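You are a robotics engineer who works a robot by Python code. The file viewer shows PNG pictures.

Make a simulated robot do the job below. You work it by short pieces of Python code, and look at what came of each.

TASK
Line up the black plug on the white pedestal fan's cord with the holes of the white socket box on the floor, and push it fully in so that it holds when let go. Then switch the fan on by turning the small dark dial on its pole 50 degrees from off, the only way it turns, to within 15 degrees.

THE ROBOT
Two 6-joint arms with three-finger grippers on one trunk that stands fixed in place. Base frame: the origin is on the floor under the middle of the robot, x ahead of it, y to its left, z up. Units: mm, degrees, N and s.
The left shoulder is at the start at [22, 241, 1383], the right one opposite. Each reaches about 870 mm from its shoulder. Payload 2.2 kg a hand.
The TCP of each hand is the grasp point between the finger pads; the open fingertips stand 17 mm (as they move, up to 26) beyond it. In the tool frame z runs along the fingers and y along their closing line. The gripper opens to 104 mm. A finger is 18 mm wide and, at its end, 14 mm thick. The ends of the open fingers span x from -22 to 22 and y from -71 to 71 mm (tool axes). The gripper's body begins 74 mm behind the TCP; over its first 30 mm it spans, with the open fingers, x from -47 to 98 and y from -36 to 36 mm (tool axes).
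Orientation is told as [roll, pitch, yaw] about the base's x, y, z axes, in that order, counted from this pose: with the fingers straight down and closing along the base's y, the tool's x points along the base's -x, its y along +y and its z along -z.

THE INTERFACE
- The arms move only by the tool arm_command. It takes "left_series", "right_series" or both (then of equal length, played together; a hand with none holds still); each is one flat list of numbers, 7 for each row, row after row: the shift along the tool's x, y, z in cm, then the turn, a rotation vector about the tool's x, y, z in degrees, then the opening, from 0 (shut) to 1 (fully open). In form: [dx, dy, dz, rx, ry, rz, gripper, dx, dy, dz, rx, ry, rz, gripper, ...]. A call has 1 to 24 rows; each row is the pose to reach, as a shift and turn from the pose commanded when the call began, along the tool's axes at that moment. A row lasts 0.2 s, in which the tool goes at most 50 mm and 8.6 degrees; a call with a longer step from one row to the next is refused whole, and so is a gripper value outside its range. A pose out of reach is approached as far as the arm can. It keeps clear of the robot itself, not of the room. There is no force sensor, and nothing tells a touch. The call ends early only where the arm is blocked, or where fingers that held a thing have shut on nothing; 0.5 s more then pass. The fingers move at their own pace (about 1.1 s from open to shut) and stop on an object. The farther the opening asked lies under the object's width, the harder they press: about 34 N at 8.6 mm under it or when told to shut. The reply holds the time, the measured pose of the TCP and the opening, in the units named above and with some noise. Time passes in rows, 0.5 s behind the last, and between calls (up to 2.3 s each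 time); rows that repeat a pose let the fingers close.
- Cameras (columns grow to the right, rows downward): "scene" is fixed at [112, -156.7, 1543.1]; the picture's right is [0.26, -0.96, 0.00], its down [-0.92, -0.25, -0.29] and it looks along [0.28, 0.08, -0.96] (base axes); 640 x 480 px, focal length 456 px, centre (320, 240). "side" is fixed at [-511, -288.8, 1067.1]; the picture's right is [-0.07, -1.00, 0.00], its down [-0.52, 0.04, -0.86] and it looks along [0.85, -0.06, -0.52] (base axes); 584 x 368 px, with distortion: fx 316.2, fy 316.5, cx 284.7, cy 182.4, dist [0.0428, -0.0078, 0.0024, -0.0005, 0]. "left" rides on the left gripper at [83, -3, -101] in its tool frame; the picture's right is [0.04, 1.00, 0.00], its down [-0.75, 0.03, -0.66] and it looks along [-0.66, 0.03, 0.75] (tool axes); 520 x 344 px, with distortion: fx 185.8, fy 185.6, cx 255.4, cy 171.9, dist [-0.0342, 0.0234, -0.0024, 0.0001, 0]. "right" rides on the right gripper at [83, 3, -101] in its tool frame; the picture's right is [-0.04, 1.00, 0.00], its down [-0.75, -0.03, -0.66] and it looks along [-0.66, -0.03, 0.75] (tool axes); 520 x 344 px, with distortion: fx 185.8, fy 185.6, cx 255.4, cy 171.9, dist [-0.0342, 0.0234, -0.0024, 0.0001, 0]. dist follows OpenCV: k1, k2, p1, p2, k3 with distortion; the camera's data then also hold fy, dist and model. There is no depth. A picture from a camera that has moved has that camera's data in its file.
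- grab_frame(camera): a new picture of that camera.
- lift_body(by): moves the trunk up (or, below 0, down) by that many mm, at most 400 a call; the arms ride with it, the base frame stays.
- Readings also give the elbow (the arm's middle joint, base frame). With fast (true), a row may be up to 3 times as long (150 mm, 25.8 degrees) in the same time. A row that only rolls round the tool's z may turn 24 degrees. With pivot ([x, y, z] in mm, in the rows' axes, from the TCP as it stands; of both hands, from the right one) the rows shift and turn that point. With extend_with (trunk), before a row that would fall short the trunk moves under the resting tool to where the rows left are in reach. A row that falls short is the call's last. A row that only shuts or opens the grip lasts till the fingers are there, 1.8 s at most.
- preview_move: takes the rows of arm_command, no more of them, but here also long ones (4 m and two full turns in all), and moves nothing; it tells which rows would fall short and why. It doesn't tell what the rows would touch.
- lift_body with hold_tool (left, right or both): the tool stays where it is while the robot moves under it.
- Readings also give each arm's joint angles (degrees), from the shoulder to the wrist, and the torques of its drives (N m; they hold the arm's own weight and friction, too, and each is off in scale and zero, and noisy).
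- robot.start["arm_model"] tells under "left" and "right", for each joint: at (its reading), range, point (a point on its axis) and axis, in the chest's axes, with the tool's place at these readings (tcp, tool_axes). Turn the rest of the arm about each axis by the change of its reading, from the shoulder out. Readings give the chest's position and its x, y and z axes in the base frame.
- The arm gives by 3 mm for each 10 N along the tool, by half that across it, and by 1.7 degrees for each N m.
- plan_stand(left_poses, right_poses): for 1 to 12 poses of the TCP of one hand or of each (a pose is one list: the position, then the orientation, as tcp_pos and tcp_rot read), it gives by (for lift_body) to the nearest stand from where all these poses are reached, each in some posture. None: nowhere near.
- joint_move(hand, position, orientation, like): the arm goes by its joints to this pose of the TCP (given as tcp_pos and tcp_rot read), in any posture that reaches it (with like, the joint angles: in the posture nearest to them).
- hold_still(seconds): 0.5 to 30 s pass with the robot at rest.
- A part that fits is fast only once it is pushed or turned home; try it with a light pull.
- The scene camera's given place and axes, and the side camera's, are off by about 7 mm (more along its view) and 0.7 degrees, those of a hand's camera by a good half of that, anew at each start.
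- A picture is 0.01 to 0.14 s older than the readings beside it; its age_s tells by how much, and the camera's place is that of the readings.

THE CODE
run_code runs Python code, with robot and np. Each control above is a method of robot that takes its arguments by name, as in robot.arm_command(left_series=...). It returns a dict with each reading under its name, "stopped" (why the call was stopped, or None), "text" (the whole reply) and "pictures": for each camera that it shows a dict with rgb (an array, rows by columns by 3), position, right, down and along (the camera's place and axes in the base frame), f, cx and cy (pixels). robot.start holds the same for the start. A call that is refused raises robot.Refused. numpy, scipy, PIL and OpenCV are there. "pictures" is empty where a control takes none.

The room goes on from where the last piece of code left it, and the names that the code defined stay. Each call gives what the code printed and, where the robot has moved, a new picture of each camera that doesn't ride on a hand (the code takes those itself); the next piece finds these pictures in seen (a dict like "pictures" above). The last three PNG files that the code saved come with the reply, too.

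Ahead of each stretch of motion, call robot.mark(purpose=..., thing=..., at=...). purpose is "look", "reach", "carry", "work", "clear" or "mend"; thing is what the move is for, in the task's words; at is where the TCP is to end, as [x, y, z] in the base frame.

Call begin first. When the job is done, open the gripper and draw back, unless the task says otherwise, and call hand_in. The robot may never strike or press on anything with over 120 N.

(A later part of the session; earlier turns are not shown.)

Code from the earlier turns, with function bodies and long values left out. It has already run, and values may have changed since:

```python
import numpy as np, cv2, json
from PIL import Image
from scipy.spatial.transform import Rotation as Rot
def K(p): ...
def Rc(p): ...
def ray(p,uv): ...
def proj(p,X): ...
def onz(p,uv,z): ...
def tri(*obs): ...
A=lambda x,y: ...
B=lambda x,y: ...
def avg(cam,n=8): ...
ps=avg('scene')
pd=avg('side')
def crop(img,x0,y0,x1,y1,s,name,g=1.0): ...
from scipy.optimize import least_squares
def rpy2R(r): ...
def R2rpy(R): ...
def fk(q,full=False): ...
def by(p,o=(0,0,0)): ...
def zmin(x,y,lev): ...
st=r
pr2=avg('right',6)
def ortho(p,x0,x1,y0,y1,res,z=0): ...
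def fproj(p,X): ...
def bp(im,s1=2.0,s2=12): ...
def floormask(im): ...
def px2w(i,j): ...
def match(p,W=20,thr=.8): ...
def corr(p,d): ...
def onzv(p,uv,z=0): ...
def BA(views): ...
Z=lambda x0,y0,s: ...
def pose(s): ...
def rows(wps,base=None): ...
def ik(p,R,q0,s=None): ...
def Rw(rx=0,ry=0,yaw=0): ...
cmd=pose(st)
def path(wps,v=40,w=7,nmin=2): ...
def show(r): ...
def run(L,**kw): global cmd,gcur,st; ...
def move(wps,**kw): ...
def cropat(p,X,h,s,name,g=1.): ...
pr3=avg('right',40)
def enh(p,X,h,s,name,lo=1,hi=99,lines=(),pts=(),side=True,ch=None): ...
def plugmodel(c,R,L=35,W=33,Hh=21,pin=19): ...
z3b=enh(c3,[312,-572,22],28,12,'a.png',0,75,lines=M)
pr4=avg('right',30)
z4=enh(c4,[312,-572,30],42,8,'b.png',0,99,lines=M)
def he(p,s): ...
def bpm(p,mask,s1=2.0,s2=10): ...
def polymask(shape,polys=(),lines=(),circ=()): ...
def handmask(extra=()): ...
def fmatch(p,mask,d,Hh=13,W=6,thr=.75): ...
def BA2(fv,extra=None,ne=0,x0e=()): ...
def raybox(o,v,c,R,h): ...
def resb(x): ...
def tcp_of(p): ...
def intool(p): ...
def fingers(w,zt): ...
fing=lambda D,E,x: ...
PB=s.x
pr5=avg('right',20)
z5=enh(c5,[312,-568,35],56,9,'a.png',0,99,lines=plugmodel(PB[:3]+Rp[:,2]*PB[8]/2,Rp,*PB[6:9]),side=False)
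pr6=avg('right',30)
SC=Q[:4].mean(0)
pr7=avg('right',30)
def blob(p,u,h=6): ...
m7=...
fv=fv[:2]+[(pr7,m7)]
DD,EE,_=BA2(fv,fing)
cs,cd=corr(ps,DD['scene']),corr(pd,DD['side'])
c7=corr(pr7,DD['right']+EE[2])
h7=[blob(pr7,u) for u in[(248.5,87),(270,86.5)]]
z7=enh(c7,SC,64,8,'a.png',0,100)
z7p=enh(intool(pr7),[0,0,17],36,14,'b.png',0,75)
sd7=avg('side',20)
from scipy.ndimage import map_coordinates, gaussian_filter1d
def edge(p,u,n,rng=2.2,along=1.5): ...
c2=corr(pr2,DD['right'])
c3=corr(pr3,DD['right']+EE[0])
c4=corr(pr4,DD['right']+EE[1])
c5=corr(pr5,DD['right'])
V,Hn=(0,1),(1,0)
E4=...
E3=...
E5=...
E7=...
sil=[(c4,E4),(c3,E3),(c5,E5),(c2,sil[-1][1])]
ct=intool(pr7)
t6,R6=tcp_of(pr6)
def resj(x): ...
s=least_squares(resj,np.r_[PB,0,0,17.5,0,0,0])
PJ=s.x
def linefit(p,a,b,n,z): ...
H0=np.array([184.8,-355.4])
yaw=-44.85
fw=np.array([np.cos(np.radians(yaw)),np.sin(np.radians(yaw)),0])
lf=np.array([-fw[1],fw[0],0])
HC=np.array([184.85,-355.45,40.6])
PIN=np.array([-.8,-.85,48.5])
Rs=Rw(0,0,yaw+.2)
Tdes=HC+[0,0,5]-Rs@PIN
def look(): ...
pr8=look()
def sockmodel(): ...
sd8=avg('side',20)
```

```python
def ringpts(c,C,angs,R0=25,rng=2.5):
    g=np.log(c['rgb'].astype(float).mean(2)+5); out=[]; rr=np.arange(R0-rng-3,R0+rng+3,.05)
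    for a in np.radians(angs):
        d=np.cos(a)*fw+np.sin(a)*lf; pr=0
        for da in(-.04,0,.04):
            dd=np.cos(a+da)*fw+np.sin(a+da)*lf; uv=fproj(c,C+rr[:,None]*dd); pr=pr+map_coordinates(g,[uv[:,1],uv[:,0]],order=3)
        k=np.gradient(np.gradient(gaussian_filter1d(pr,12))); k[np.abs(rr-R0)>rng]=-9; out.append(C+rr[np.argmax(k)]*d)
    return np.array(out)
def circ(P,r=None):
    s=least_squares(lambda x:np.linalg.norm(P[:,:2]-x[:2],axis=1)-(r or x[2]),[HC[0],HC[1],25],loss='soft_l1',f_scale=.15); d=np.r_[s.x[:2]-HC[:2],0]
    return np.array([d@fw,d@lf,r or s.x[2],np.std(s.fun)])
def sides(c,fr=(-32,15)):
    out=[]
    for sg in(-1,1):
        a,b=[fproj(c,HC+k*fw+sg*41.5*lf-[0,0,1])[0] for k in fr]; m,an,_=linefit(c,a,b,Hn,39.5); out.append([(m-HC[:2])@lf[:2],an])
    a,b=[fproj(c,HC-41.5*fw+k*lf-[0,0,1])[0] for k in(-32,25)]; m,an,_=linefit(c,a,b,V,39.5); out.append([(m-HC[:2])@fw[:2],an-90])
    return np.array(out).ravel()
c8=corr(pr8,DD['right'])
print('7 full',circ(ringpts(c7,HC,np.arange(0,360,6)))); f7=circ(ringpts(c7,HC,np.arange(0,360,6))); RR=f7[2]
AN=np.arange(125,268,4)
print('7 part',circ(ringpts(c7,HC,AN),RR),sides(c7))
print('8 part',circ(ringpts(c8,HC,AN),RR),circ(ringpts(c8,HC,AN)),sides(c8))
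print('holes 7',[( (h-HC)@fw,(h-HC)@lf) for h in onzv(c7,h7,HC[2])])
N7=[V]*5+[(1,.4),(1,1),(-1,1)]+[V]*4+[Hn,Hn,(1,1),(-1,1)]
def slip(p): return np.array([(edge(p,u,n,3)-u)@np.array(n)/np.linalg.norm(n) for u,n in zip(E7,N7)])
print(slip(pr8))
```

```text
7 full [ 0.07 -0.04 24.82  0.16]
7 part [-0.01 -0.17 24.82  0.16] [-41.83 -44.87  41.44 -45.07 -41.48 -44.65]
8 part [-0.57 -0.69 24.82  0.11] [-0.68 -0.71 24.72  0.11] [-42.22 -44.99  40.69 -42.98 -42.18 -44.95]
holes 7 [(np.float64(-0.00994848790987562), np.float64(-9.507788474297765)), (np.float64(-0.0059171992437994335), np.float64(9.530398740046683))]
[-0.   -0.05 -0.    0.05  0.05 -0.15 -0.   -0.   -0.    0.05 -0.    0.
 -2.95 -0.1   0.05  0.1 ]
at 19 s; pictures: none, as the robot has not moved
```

```python
robot.mark(purpose='work',thing='black plug into the socket box',at=[185,-354,70])
Rs=Rw(0,0,yaw+.3)
p1=cmd[0]-.35*fw+1.5*lf+[0,0,-2.2]
run([(p1,Rs,0)])
def look2():
    p=look(); c=corr(p,DD['right']); print('ring',circ(ringpts(c,HC,AN),RR),'sides',sides(c,(-34,-8)),'\nslip',slip(p)); return p
pr9=look2()
```

```text
{'time': 19.3, 'stopped': None, 'right_tcp_pos': [184.4, -354.6, 91.3], 'right_tcp_rot': [-0.2, 0.0, -44.8], 'right_grip_width': 36.3, 'right_joint angles': [-10.9, 17.6, 0.0, 90.2, 17.3, -51.2, 45.0], 'right_joint torques': [-3.29, 4.63, -0.66, 5.85, 0.03, -0.08, 0.03], 'chest position': [123.7, -0.4, 807.9]}
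["right joints allow a turn about the tool's z of: [120.0, -210.0]"]
tcp [ 185.97 -355.2    91.49] [ -0.29   0.02 -44.8 ] cmd [ 185.69 -352.97   91.9 ] pins rel (fw,left,up) [ 1.41 -0.13  2.4 ]
ring [ 0.72  0.24 24.82  0.09] sides [-41.45 -44.84  41.76 -44.23 -41.03 -44.87] 
slip [-0.   -0.    0.05  0.15  0.15  0.   -0.   -0.   -0.    0.05 -0.    0.
 -2.95 -0.1   0.1   0.1 ]
at 19 s; pictures: scene, side
```

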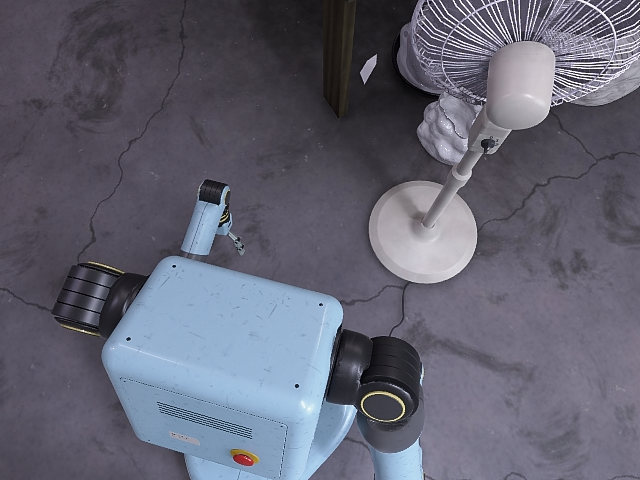

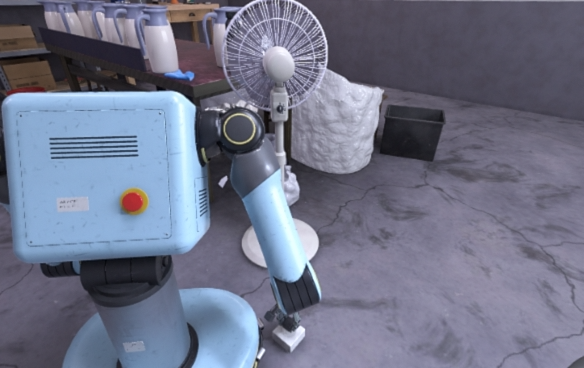

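```python
p2=cmd[0]-.6*fw+.5*lf
run([(p2+[0,0,-1],Rs,0),(p2+[0,0,-3],Rs,0),(p2+[0,0,-5.5],Rs,0),(p2+[0,0,-8],Rs,0)])
pr10=look2()
z10=enh(corr(pr10,DD['right']),HC,62,8,'a.png',0,100,lines=sockmodel(),side=False)
```

```text
{'time': 20.5, 'stopped': None, 'right_tcp_pos': [183.5, -353.5, 83.7], 'right_tcp_rot': [-0.5, 0.2, -44.8], 'right_grip_width': 36.3, 'right_joint angles': [-10.0, 16.9, 0.0, 88.4, 16.9, -50.7, 44.4], 'right_joint torques': [-2.85, 4.49, -0.47, 5.64, 0.29, 0.75, -0.09], 'chest position': [123.6, -0.3, 807.9]}
["right joints allow a turn about the tool's z of: [120.0, -210.0]"]
tcp [ 184.67 -353.42   84.  ] [ -0.56   0.16 -44.97] cmd [ 185.62 -352.2    83.9 ] pins rel (fw,left,up) [-0.89 -0.02 -5.09]
ring [-0.37 -0.1  24.82  0.11] sides [-41.52 -44.96  41.37 -45.09 -42.07 -45.02] 
slip [ 0.05  0.1   0.2   0.35  0.4   0.    0.05  0.1   0.05  0.05 -0.   -0.05
  0.1  -0.1   0.    0.15]
a.png origin 194 73 scale 8
at 21 s; pictures: scene, side, a.png
```

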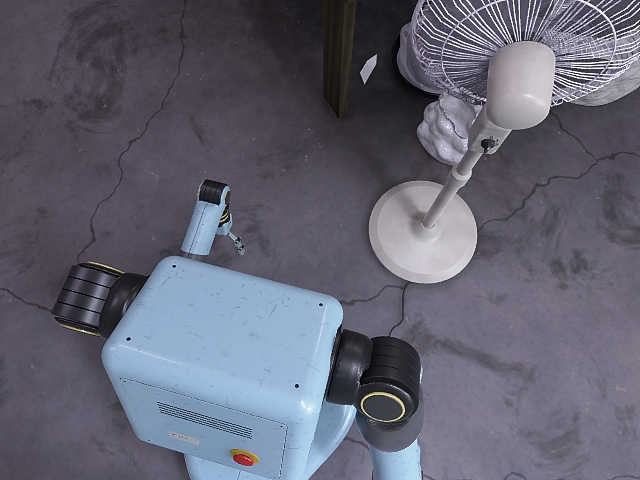

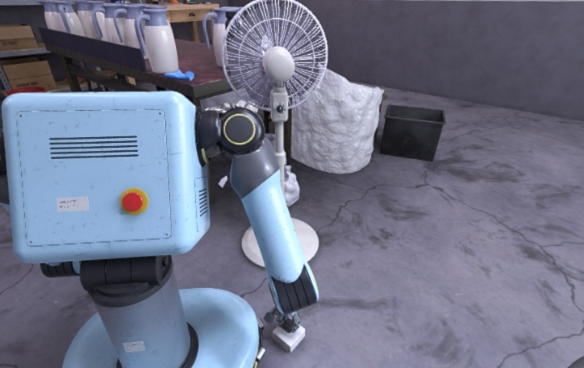

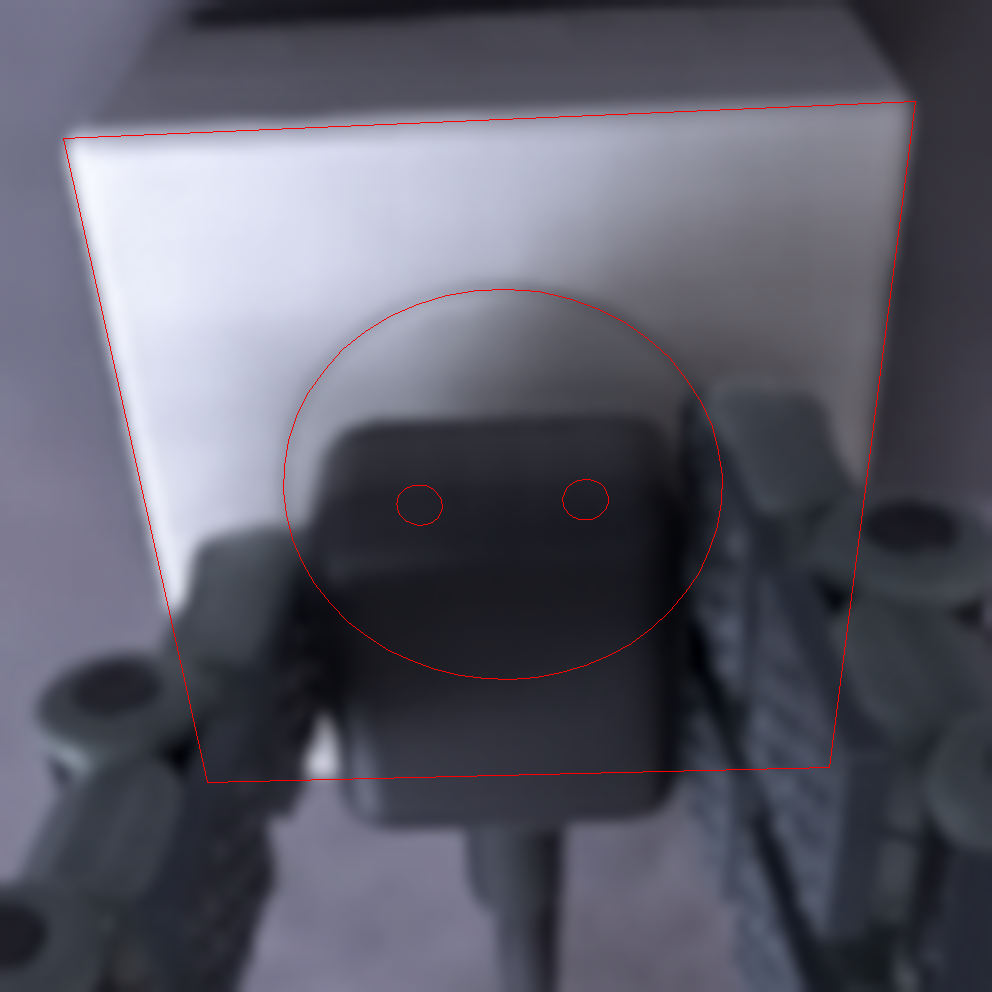

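```python
p3=cmd[0]+[-.5,0,0]
run([(np.r_[p3[:2],z],Rs,0) for z in(81,77,73,69,66,63,61)])
pr11=look2()
z11=enh(corr(pr11,DD['right']),HC,62,8,'a.png',0,100,lines=sockmodel(),side=False)
```

```text
{'time': 22.2, 'stopped': None, 'right_tcp_pos': [182.9, -353.8, 72.3], 'right_tcp_rot': [-0.3, -0.1, -44.7], 'right_grip_width': 36.3, 'right_joint angles': [-8.6, 16.1, 0.0, 84.9, 17.2, -48.6, 42.8], 'right_joint torques': [-1.0, 0.59, -0.38, -0.01, 0.3, 1.31, -0.18], 'chest position': [122.1, 0.9, 809.5]}
["right joints allow a turn about the tool's z of: [130.0, -210.0]"]
tcp [ 184.38 -353.33   72.39] [ -0.3    0.09 -44.69] cmd [ 185.12 -352.2    61.  ] pins rel (fw,left,up) [ -1.1    0.06 -16.71]
ring [ 0.02  0.6  24.82  0.44] sides [-40.88 -44.78  42.1  -44.62 -41.81 -44.54] 
slip [ 0.85 -0.5  -0.35 -2.95 -2.95  0.4   0.6  -0.35  1.05  1.15  1.85  1.8
 -0.75 -0.75  0.45  0.95]
a.png origin 194 80 scale 8
at 22 s; pictures: scene, side, a.png
```

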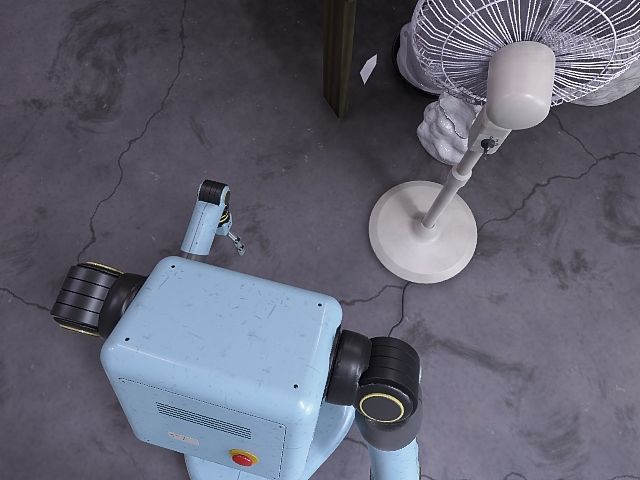

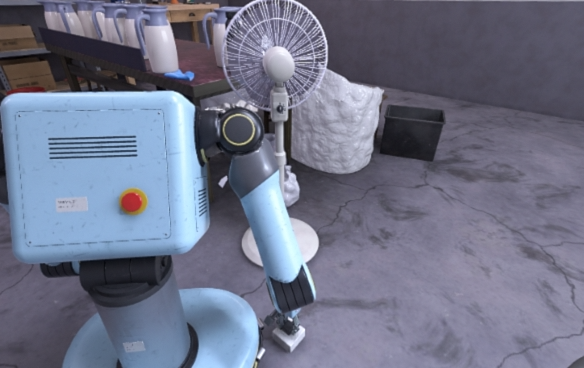

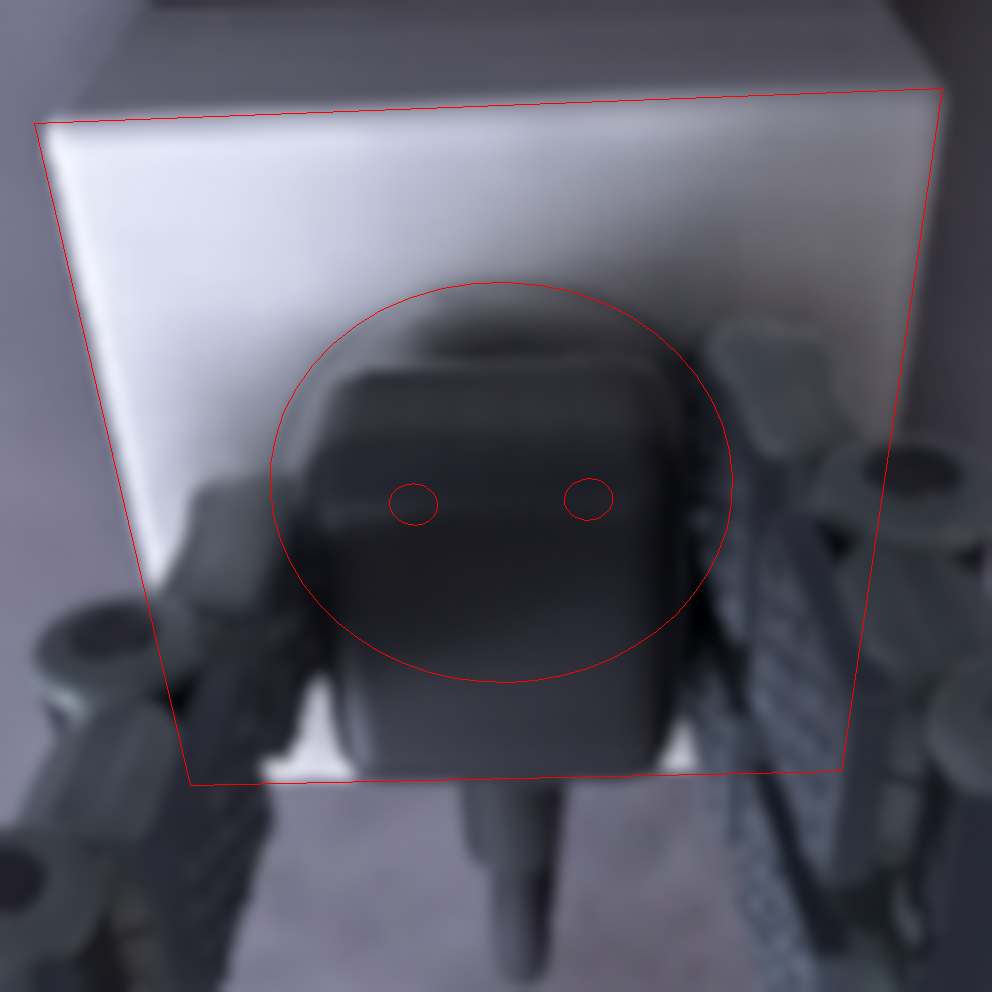

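```python
p4=cmd[0]+[-.5,0,0]
run([(np.r_[p4[:2],z],Rs,0) for z in(58,55,53)])
pr12=look2()
z12=enh(corr(pr12,DD['right']),HC,62,8,'a.png',0,90,lines=sockmodel(),side=False)
```

```text
{'time': 23.1, 'stopped': None, 'right_tcp_pos': [183.9, -353.7, 70.8], 'right_tcp_rot': [0.3, -0.5, -44.5], 'right_grip_width': 36.9, 'right_joint angles': [-8.6, 16.1, 0.0, 84.2, 17.5, -47.1, 42.1], 'right_joint torques': [-0.77, -2.92, -0.2, -1.86, 0.66, 1.49, -0.13], 'chest position': [121.8, 1.4, 809.6]}
["right joints allow a turn about the tool's z of: [130.0, -210.0]"]
tcp [ 183.21 -353.51   69.75] [  0.36  -0.52 -44.36] cmd [ 184.62 -352.2    53.  ] pins rel (fw,left,up) [ -1.28  -0.31 -19.35]
ring [-0.73 -0.06 24.82  1.06] sides [-41.51 -44.86  41.19 -43.84 -42.54 -44.8 ] 
slip [ 2.1   2.3   2.45  2.8   2.95  0.65  1.65  0.7   2.7   2.75  3.    3.
 -1.2  -1.3   1.25  2.2 ]
a.png origin 195 82 scale 8
at 23 s; pictures: scene, side, a.png
```

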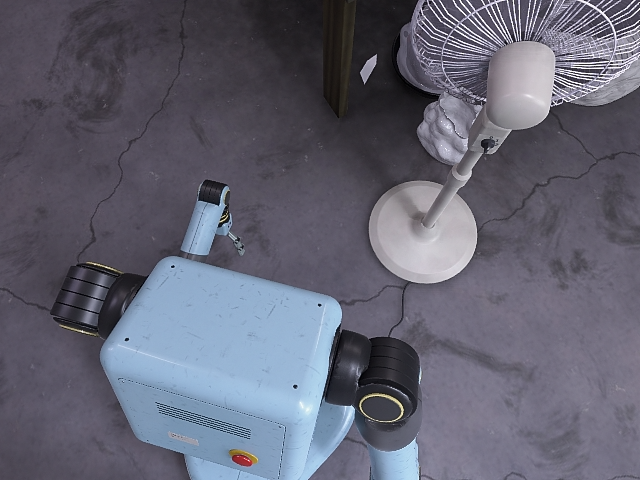

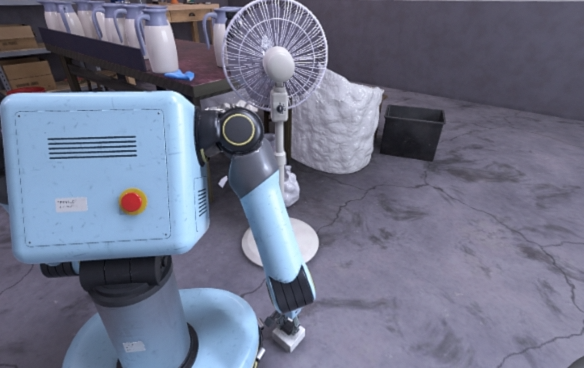

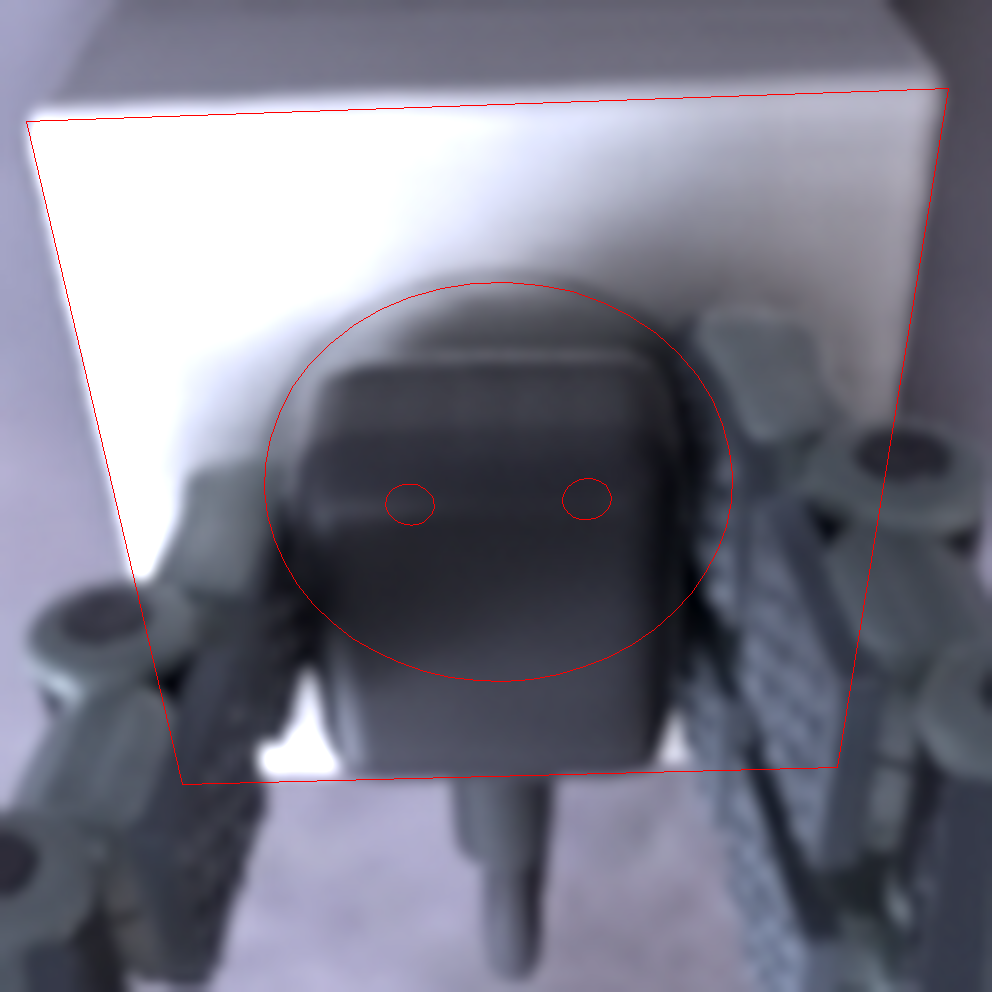

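```python
c12=corr(pr12,DD['right'])
rel=lambda P:np.array([(P-HC)@fw,(P-HC)@lf,P[2]-HC[2]])
for n,t in[('near bottom',(500,362)),('far top',(410,780)),('near box edge',(500,92)),('far box edge',(300,778))]:
    u=edge(pr12,z12(*t),V,1.2); print(n,u,rel(onz(c12,u,HC[2])))
print(rel(c12['position']))
crop(pr12['rgb'],170,70,430,260,4,'a.png',.7)
sd12=avg('side',30); cd12=corr(sd12,DD['side']); Rk=Rot.from_euler('z',yaw,degrees=True).as_matrix()
enh(cd12,[200,-360,50],32,10,'b.png',0,85,lines=plugmodel(HC+[0,0,23],Rk,39,35,23,0)+sockmodel()[:1])
pl12=avg('left',8); Image.fromarray(pl12['rgb']).resize((1040,688),Image.BICUBIC).save('c.png'); print(fproj(pl12,HC))
```

```text
near bottom [257.   126.85] [-16.43   0.67  -0.  ]
far top [245.75 179.  ] [ 40.75 -12.35  -0.  ]
near box edge [257.  93.] [-42.83   1.46  -0.  ]
far box edge [232.  178.2] [ 39.17 -26.05  -0.  ]
[-87.54   1.96 135.48]
b.png origin 257 292 scale 10
[[-316.79 -111.2 ]]
at 23 s; pictures: a.png, b.png, c.png
```

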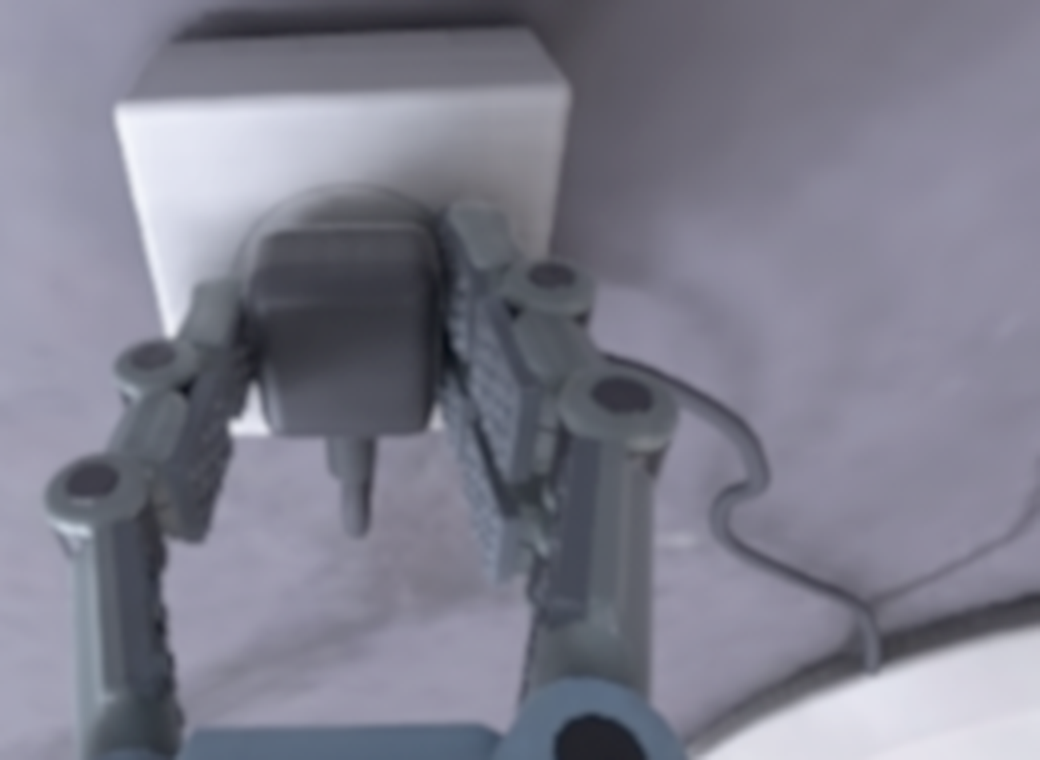

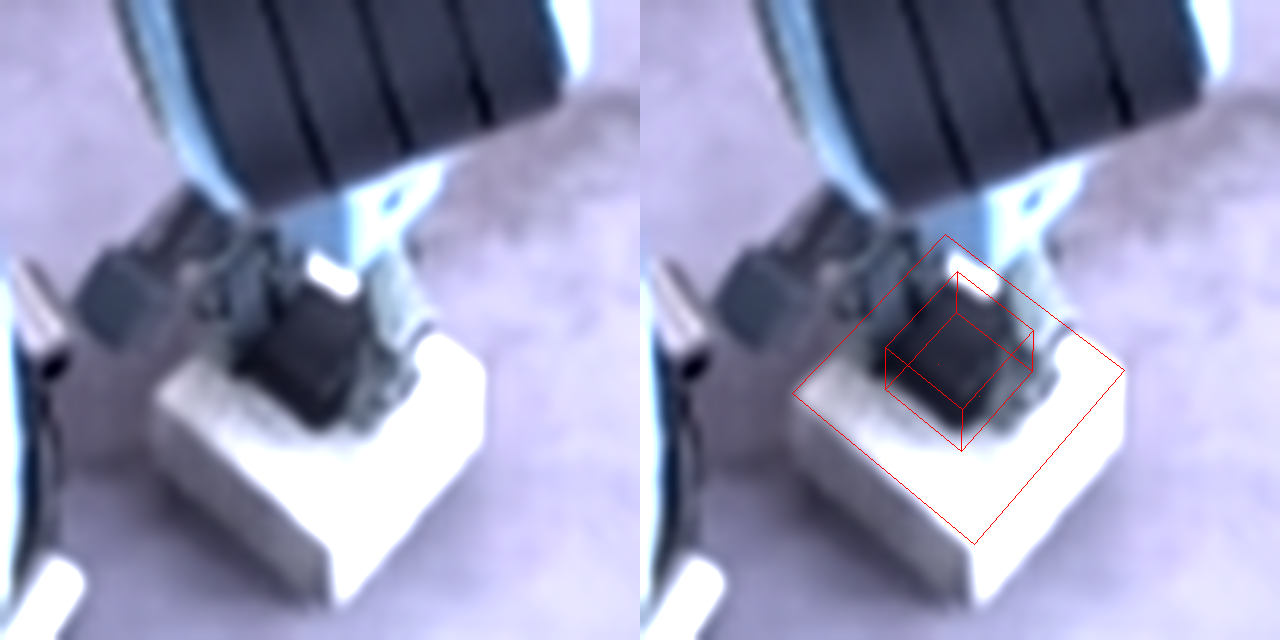

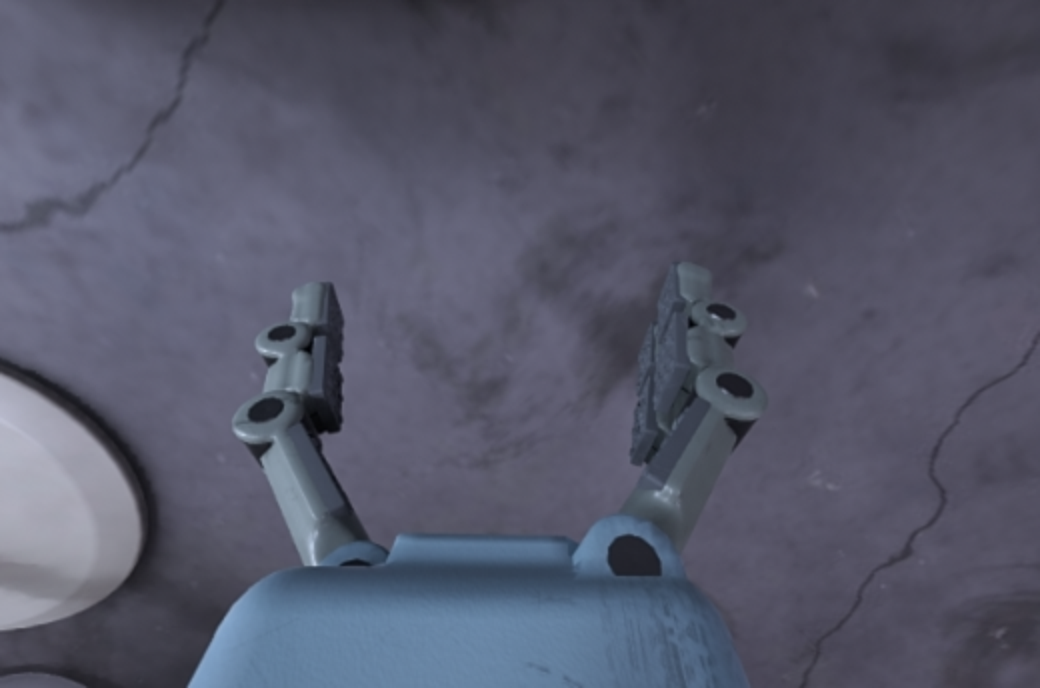

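```python
def gap(p,guess):
    c=corr(p,DD['right']); cam=rel(c['position'])
    off=sides(c,(-34,-8))[4]+41.6
    out=[]
    for y in(-9.5,9.5):
        X=HC+(13.9+3.8+off)*fw+y*lf+[0,0,guess+17.5+3.8]; u=edge(p,fproj(c,X)[0],V,2.5,.7); x=rel(onz(c,u,HC[2]))[0]; tn=(x-cam[0])/cam[2]
        out.append((x-off-13.9-5.55*np.hypot(1,tn))/tn-17.5)
    return np.round(out,2),round(off,2)
for p,g in[(pr8,24),(pr9,22),(pr10,15),(pr11,4),(pr12,4)]: print(gap(p,g),tcp_of(p)[0][2]-28.2-40.6)
def rect(p,z=HC[2]):
    c=corr(p,DD['right']); off=sides(c,(-34,-8))[4]+41.6
    a,b=np.meshgrid(np.arange(100,-50,-.2),np.arange(50,-50,-.2),indexing='ij'); P=HC+(a[...,None]+off)*fw+b[...,None]*lf; uv=fproj(c,P.reshape(-1,3)).reshape(a.shape+(2,)).astype(np.float32)
    return (255*(cv2.remap(p['rgb'],uv[...,0],uv[...,1],cv2.INTER_CUBIC)/255.)**.6).astype(np.uint8)
Image.fromarray(np.hstack([rect(pr10),rect(pr11),rect(pr12)])).save('a.png')
Rp=Rot.from_rotvec(np.radians(PJ[3:6])).as_matrix()
enh(c3,[314,-560,12],12,28,'b.png',0,70,lines=plugmodel(PJ[:3]+Rp[:,2]*PJ[8]/2,Rp,*PJ[6:9],20.3)[-2:])
```

```text
(array([25.08, 24.59]), np.float64(-0.58)) 24.246467822578076
(array([23.83, 23.27]), np.float64(0.57)) 22.691972759440993
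(array([15.04, 14.41]), np.float64(-0.47)) 15.198512315176082
(array([4.16, 4.53]), np.float64(-0.21)) 3.5898901984088596
(array([3.74, 4.04]), np.float64(-0.94)) 0.9457562903636827
b.png origin 203 115 scale 28
at 23 s; pictures: a.png, b.png
```

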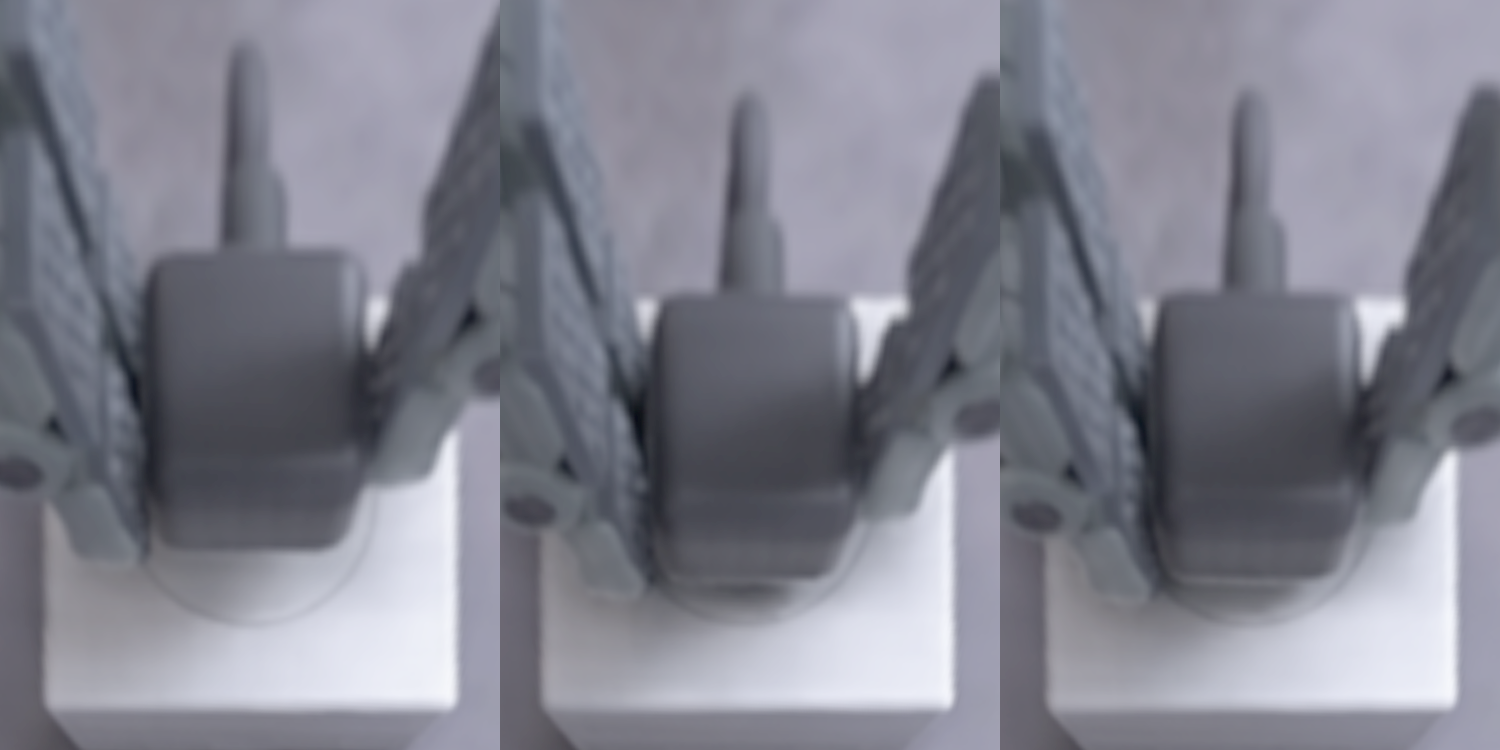

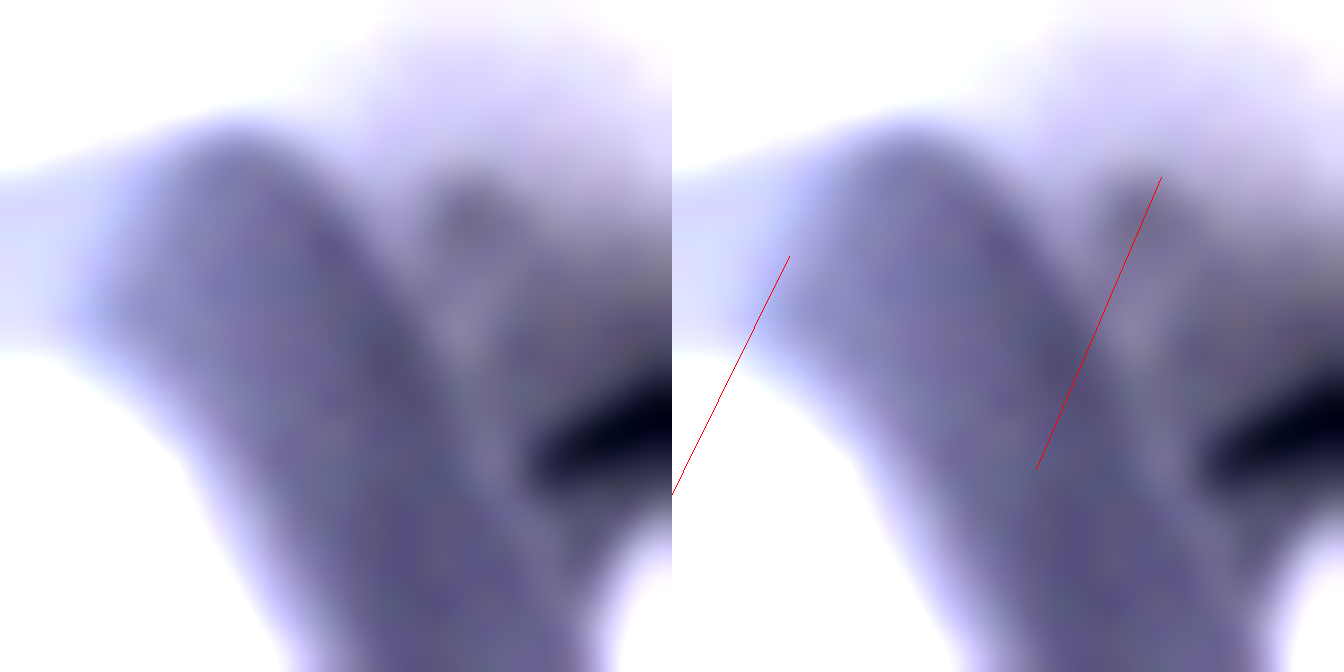

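```python
def jac(q,s):
    CR=np.array(s['chest axes']).T; p,R=fk(q); J=[]
    for i in[0,1,3,4,5,6]:
        qq=np.array(q,float);qq[i]+=.01;a,b=fk(qq); J.append(np.r_[CR@(a-p)/1000,CR@Rot.from_matrix(b@R.T).as_rotvec()]/np.radians(.01))
    return np.array(J).T
idx=[0,1,3,4,5,6]
J=jac(st['right_joint angles'],st); print(np.round(J,3).tolist())
tau0=np.array([-2.8,4.4,-.6,5.5,.1,0,0])
for tau in([-2.85, 4.49, -0.47, 5.64, 0.29, 0.75, -0.09],[-1.0, 0.59, -0.38, -0.01, 0.3, 1.31, -0.18],st['right_joint torques']):
    d=(np.array(tau)-tau0)[idx]; w=np.linalg.solve(J.T,d); print('wrench by hand at TCP',w)
    Jp=J[:3]+np.cross(J[3:].T,[0,0,-.035]).T; W=np.diag(1/np.array([.7,.7,.5,.15,.15,.1])); F=np.linalg.lstsq(W@Jp.T,W@d,rcond=None)[0]; print('   pure force at pins',F,'res',d-Jp.T@F)
crop(pr12['rgb'],225,135,335,215,10,'a.png',.5)
crop(pr7['rgb'],225,110,365,215,8,'b.png',.5)
crop(sd12['rgb'],270,300,320,345,20,'c.png',.7)
```

```text
[[0.729, 0.067, 0.433, 0.006, 0.212, 0.0], [-0.0, -0.558, 0.123, 0.155, -0.008, -0.0], [0.044, 0.092, 0.205, -0.0, 0.002, 0.0], [-0.0, -0.802, 0.166, 0.74, -0.038, 0.011], [-1.0, 0.002, -0.96, -0.03, -0.999, -0.003], [0.002, 0.598, 0.225, -0.673, 0.002, -1.0]]
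wrench by hand at TCP [-1.48 -1.24 -1.07  0.58 -1.08  0.1 ]
   pure force at pins [ 2.25  0.4  -4.72] res [-1.56  0.6   0.01  0.1   0.21 -0.09]
wrench by hand at TCP [  4.06   0.86 -38.9    0.18  -0.55   0.18]
   pure force at pins [  5.42   0.83 -40.01] res [-0.58 -0.02  0.06 -0.    0.07 -0.18]
wrench by hand at TCP [  5.24   5.86 -52.73  -0.45  -0.53   0.13]
   pure force at pins [  6.47   3.45 -53.89] res [-0.54 -0.79  0.23 -0.13  0.05 -0.13]
at 23 s; pictures: a.png, b.png, c.png
```

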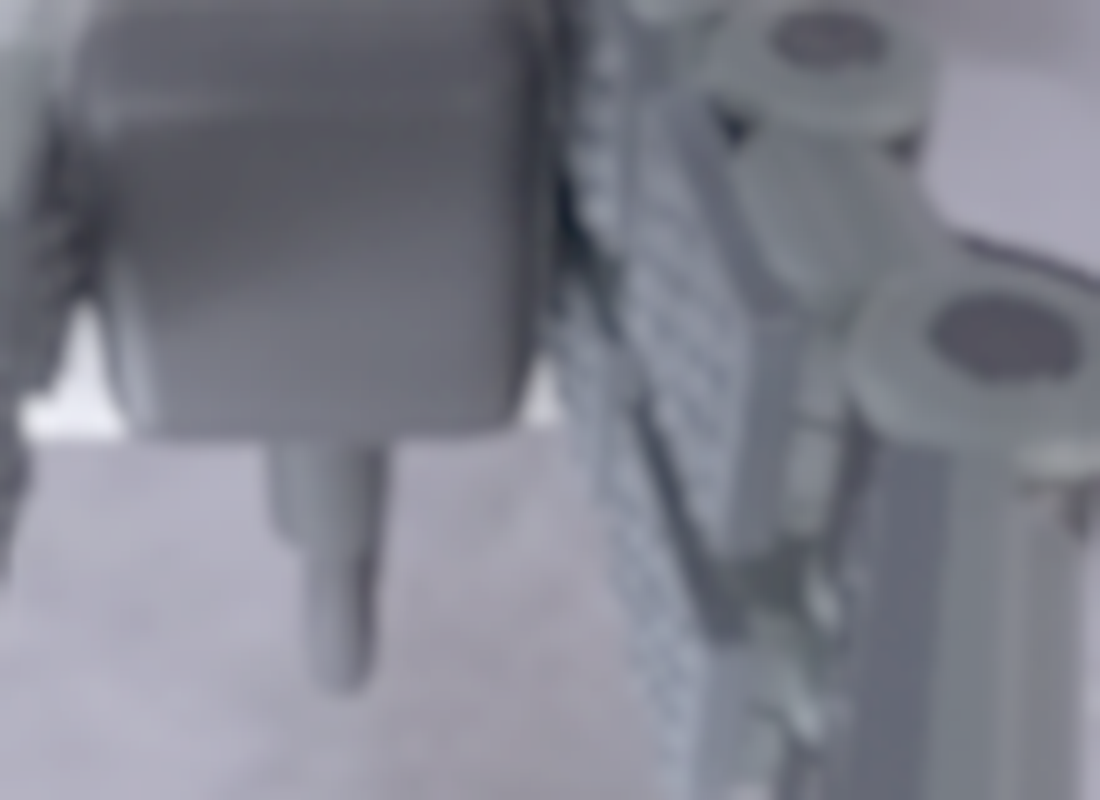

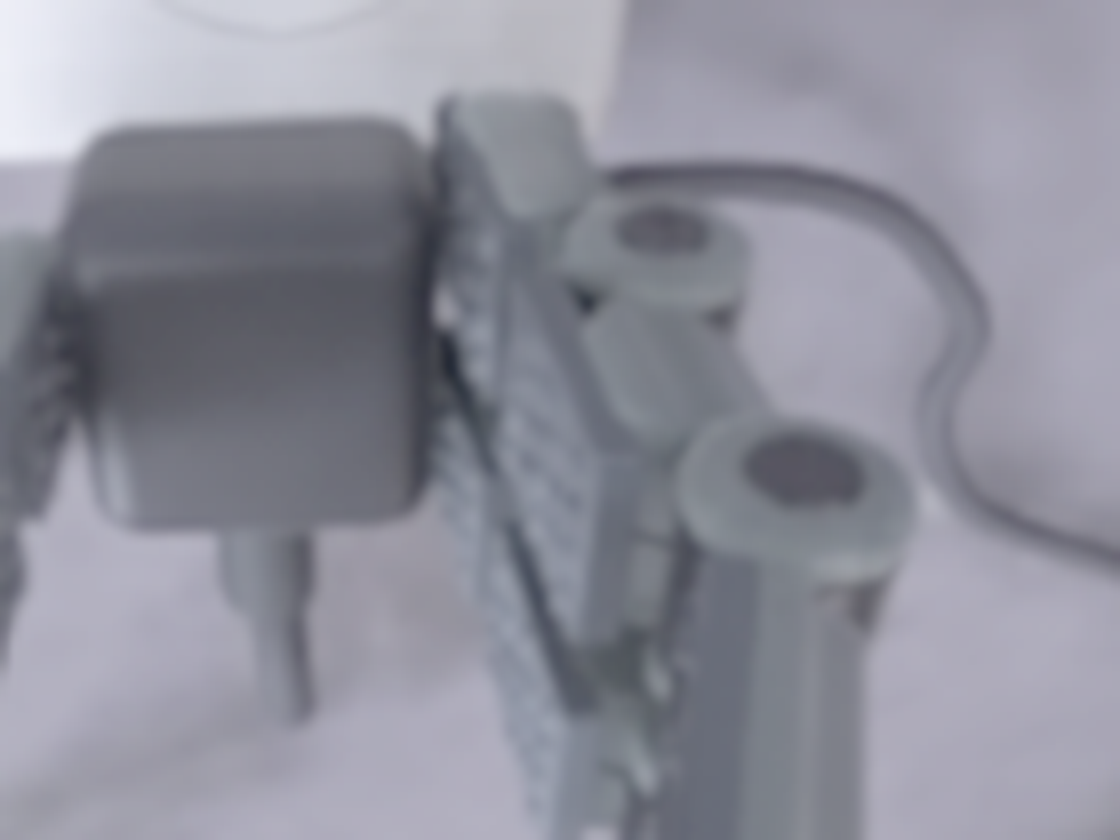

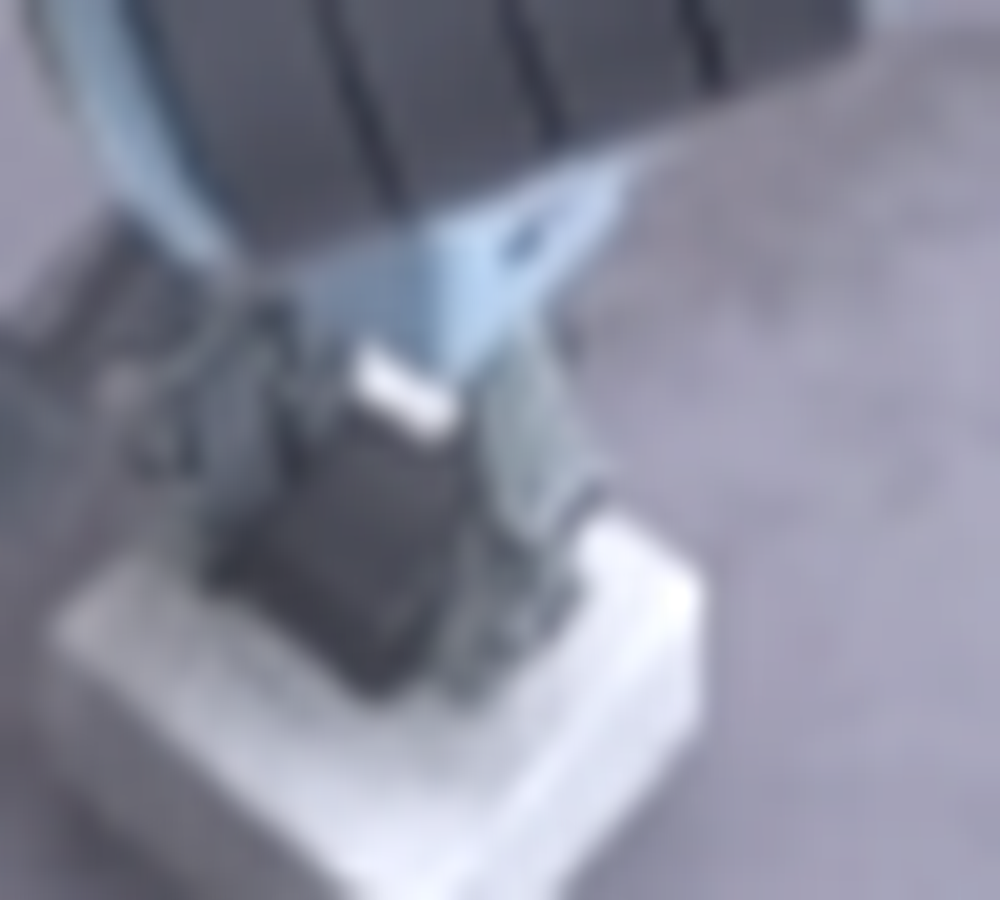

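```python
def force():
    J=jac(st['right_joint angles'],st); d=(np.array(st['right_joint torques'])-tau0)[idx]
    Jp=J[:3]+np.cross(J[3:].T,[0,0,-.035]).T; W=np.diag(1/np.array([.7,.7,.5,.15,.15,.1])); F=np.linalg.lstsq(W@Jp.T,W@d,rcond=None)[0]; print('force',F,'res',d-Jp.T@F)
p5=cmd[0].copy()
run([(p5+[-.8,-.4,0],Rs,0),(p5+[-1.6,-.8,-.5],Rs,0)])
pr13=look2(); force(); print(gap(pr13,3))
Image.fromarray(np.hstack([rect(pr12),rect(pr13)])).save('a.png')
```

```text
{'time': 23.6, 'stopped': None, 'right_tcp_pos': [183.9, -353.8, 70.7], 'right_tcp_rot': [0.5, -0.5, -44.4], 'right_grip_width': 36.9, 'right_joint angles': [-8.7, 16.1, 0.0, 84.2, 17.8, -46.8, 42.0], 'right_joint torques': [-1.01, -0.66, -0.25, -2.55, 0.32, 1.21, -0.17], 'chest position': [121.8, 1.4, 809.5]}
["right joints allow a turn about the tool's z of: [130.0, -210.0]"]
tcp [ 183.26 -353.52   71.07] [  0.6   -0.55 -44.43] cmd [ 183.02 -353.     52.5 ] pins rel (fw,left,up) [ -1.23  -0.09 -18.02]
ring [-0.09 -0.02 24.82  0.76] sides [-41.82 -44.92  41.78 -44.08 -42.   -44.93] 
slip [ 2.45 -2.95  2.5   2.75  3.    0.75  1.8   0.8   2.9   2.95  3.    3.
 -1.15 -1.25  1.25  2.25]
force [  5.52   1.08 -52.5 ] res [-0.13 -0.03  0.02 -0.    0.02 -0.17]
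(array([4.79, 5.02]), np.float64(-0.4))
at 24 s; pictures: scene, side, a.png
```

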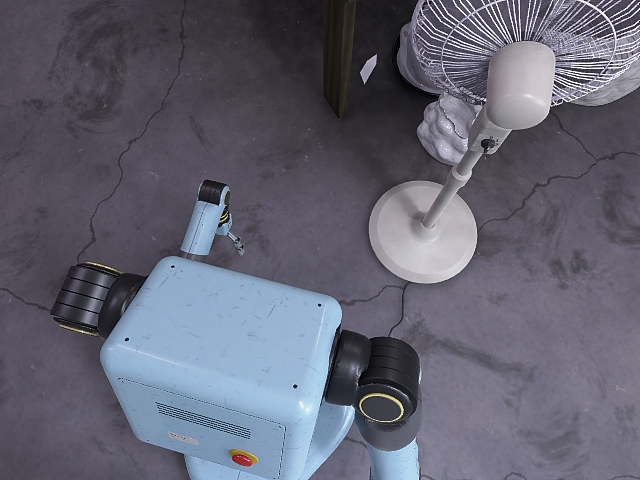

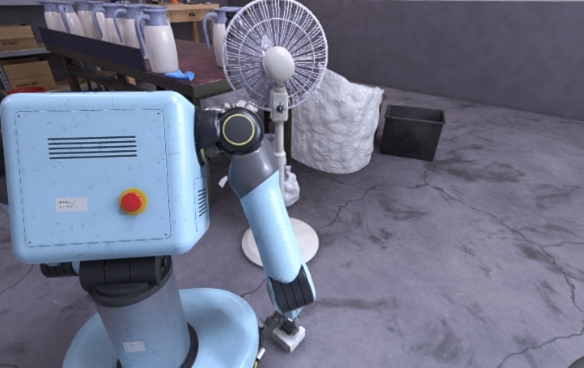

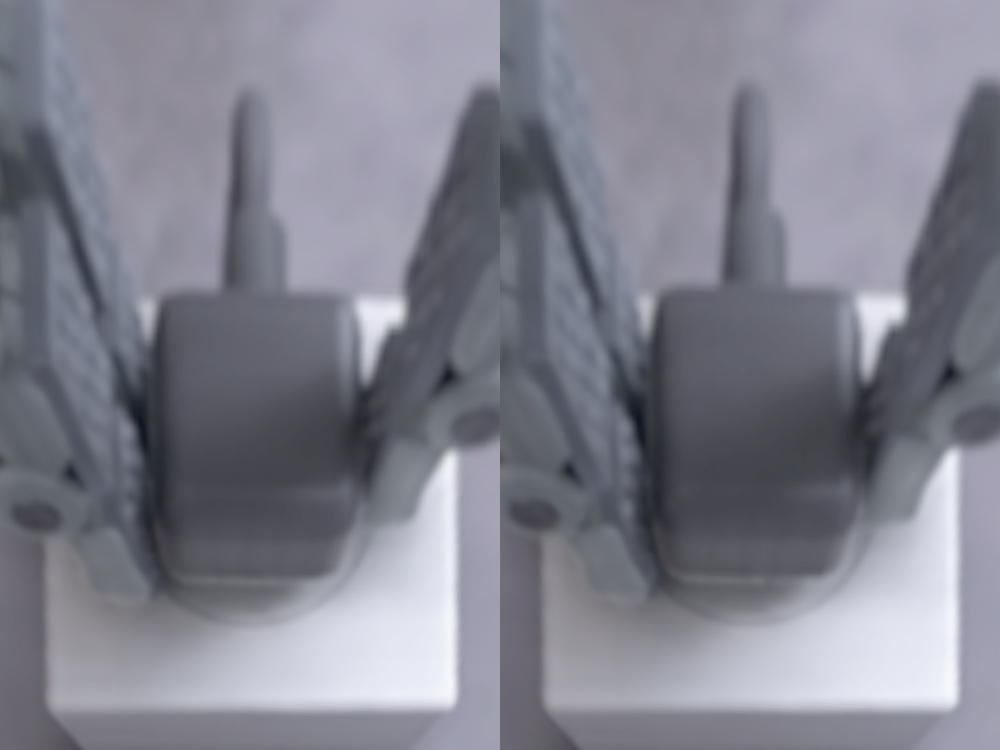

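```python
robot.mark(purpose='work',thing='black plug: light pull to check that it holds',at=[184,-353,73])
pa=cmd[0].copy(); pb=np.array([184.3,-352.8,76.5])
run([(pa+(pb-pa)*k,Rs,0) for k in(.25,.55,.8,.92,1)])
pr14=look2(); force(); print(gap(pr14,4),gap(pr14,7))
Image.fromarray(np.hstack([rect(pr13),rect(pr14)])).save('a.png')
```

```text
{'time': 24.8, 'stopped': None, 'right_tcp_pos': [184.9, -353.1, 75.4], 'right_tcp_rot': [-0.3, -0.4, -44.4], 'right_grip_width': 36.9, 'right_joint angles': [-9.2, 16.1, 0.0, 86.0, 16.4, -48.7, 43.4], 'right_joint torques': [-3.35, 2.51, -0.39, 6.62, 0.85, 0.16, -0.06], 'chest position': [122.8, -0.2, 808.6]}
["right joints allow a turn about the tool's z of: [130.0, -210.0]"]
tcp [ 185.17 -353.09   73.2 ] [ -0.34  -0.34 -44.5 ] cmd [ 184.3 -352.8   76.5] pins rel (fw,left,up) [ -0.34   0.77 -15.88]
ring [-0.14  1.13 24.82  0.86] sides [-40.01 -44.76  42.2  -44.18 -41.88 -44.76] 
slip [ 2.65  2.4   2.55  2.85  3.    0.35  1.8   0.85  2.95  2.95  3.    3.
 -1.05 -1.15  0.95 -2.2 ]
force [0.28 3.92 2.08] res [-0.85  0.17  0.05  0.02  0.11 -0.06]
(array([6.78, 6.77]), np.float64(-0.28)) (array([7.99, 7.81]), np.float64(-0.28))
at 25 s; pictures: scene, side, a.png
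```

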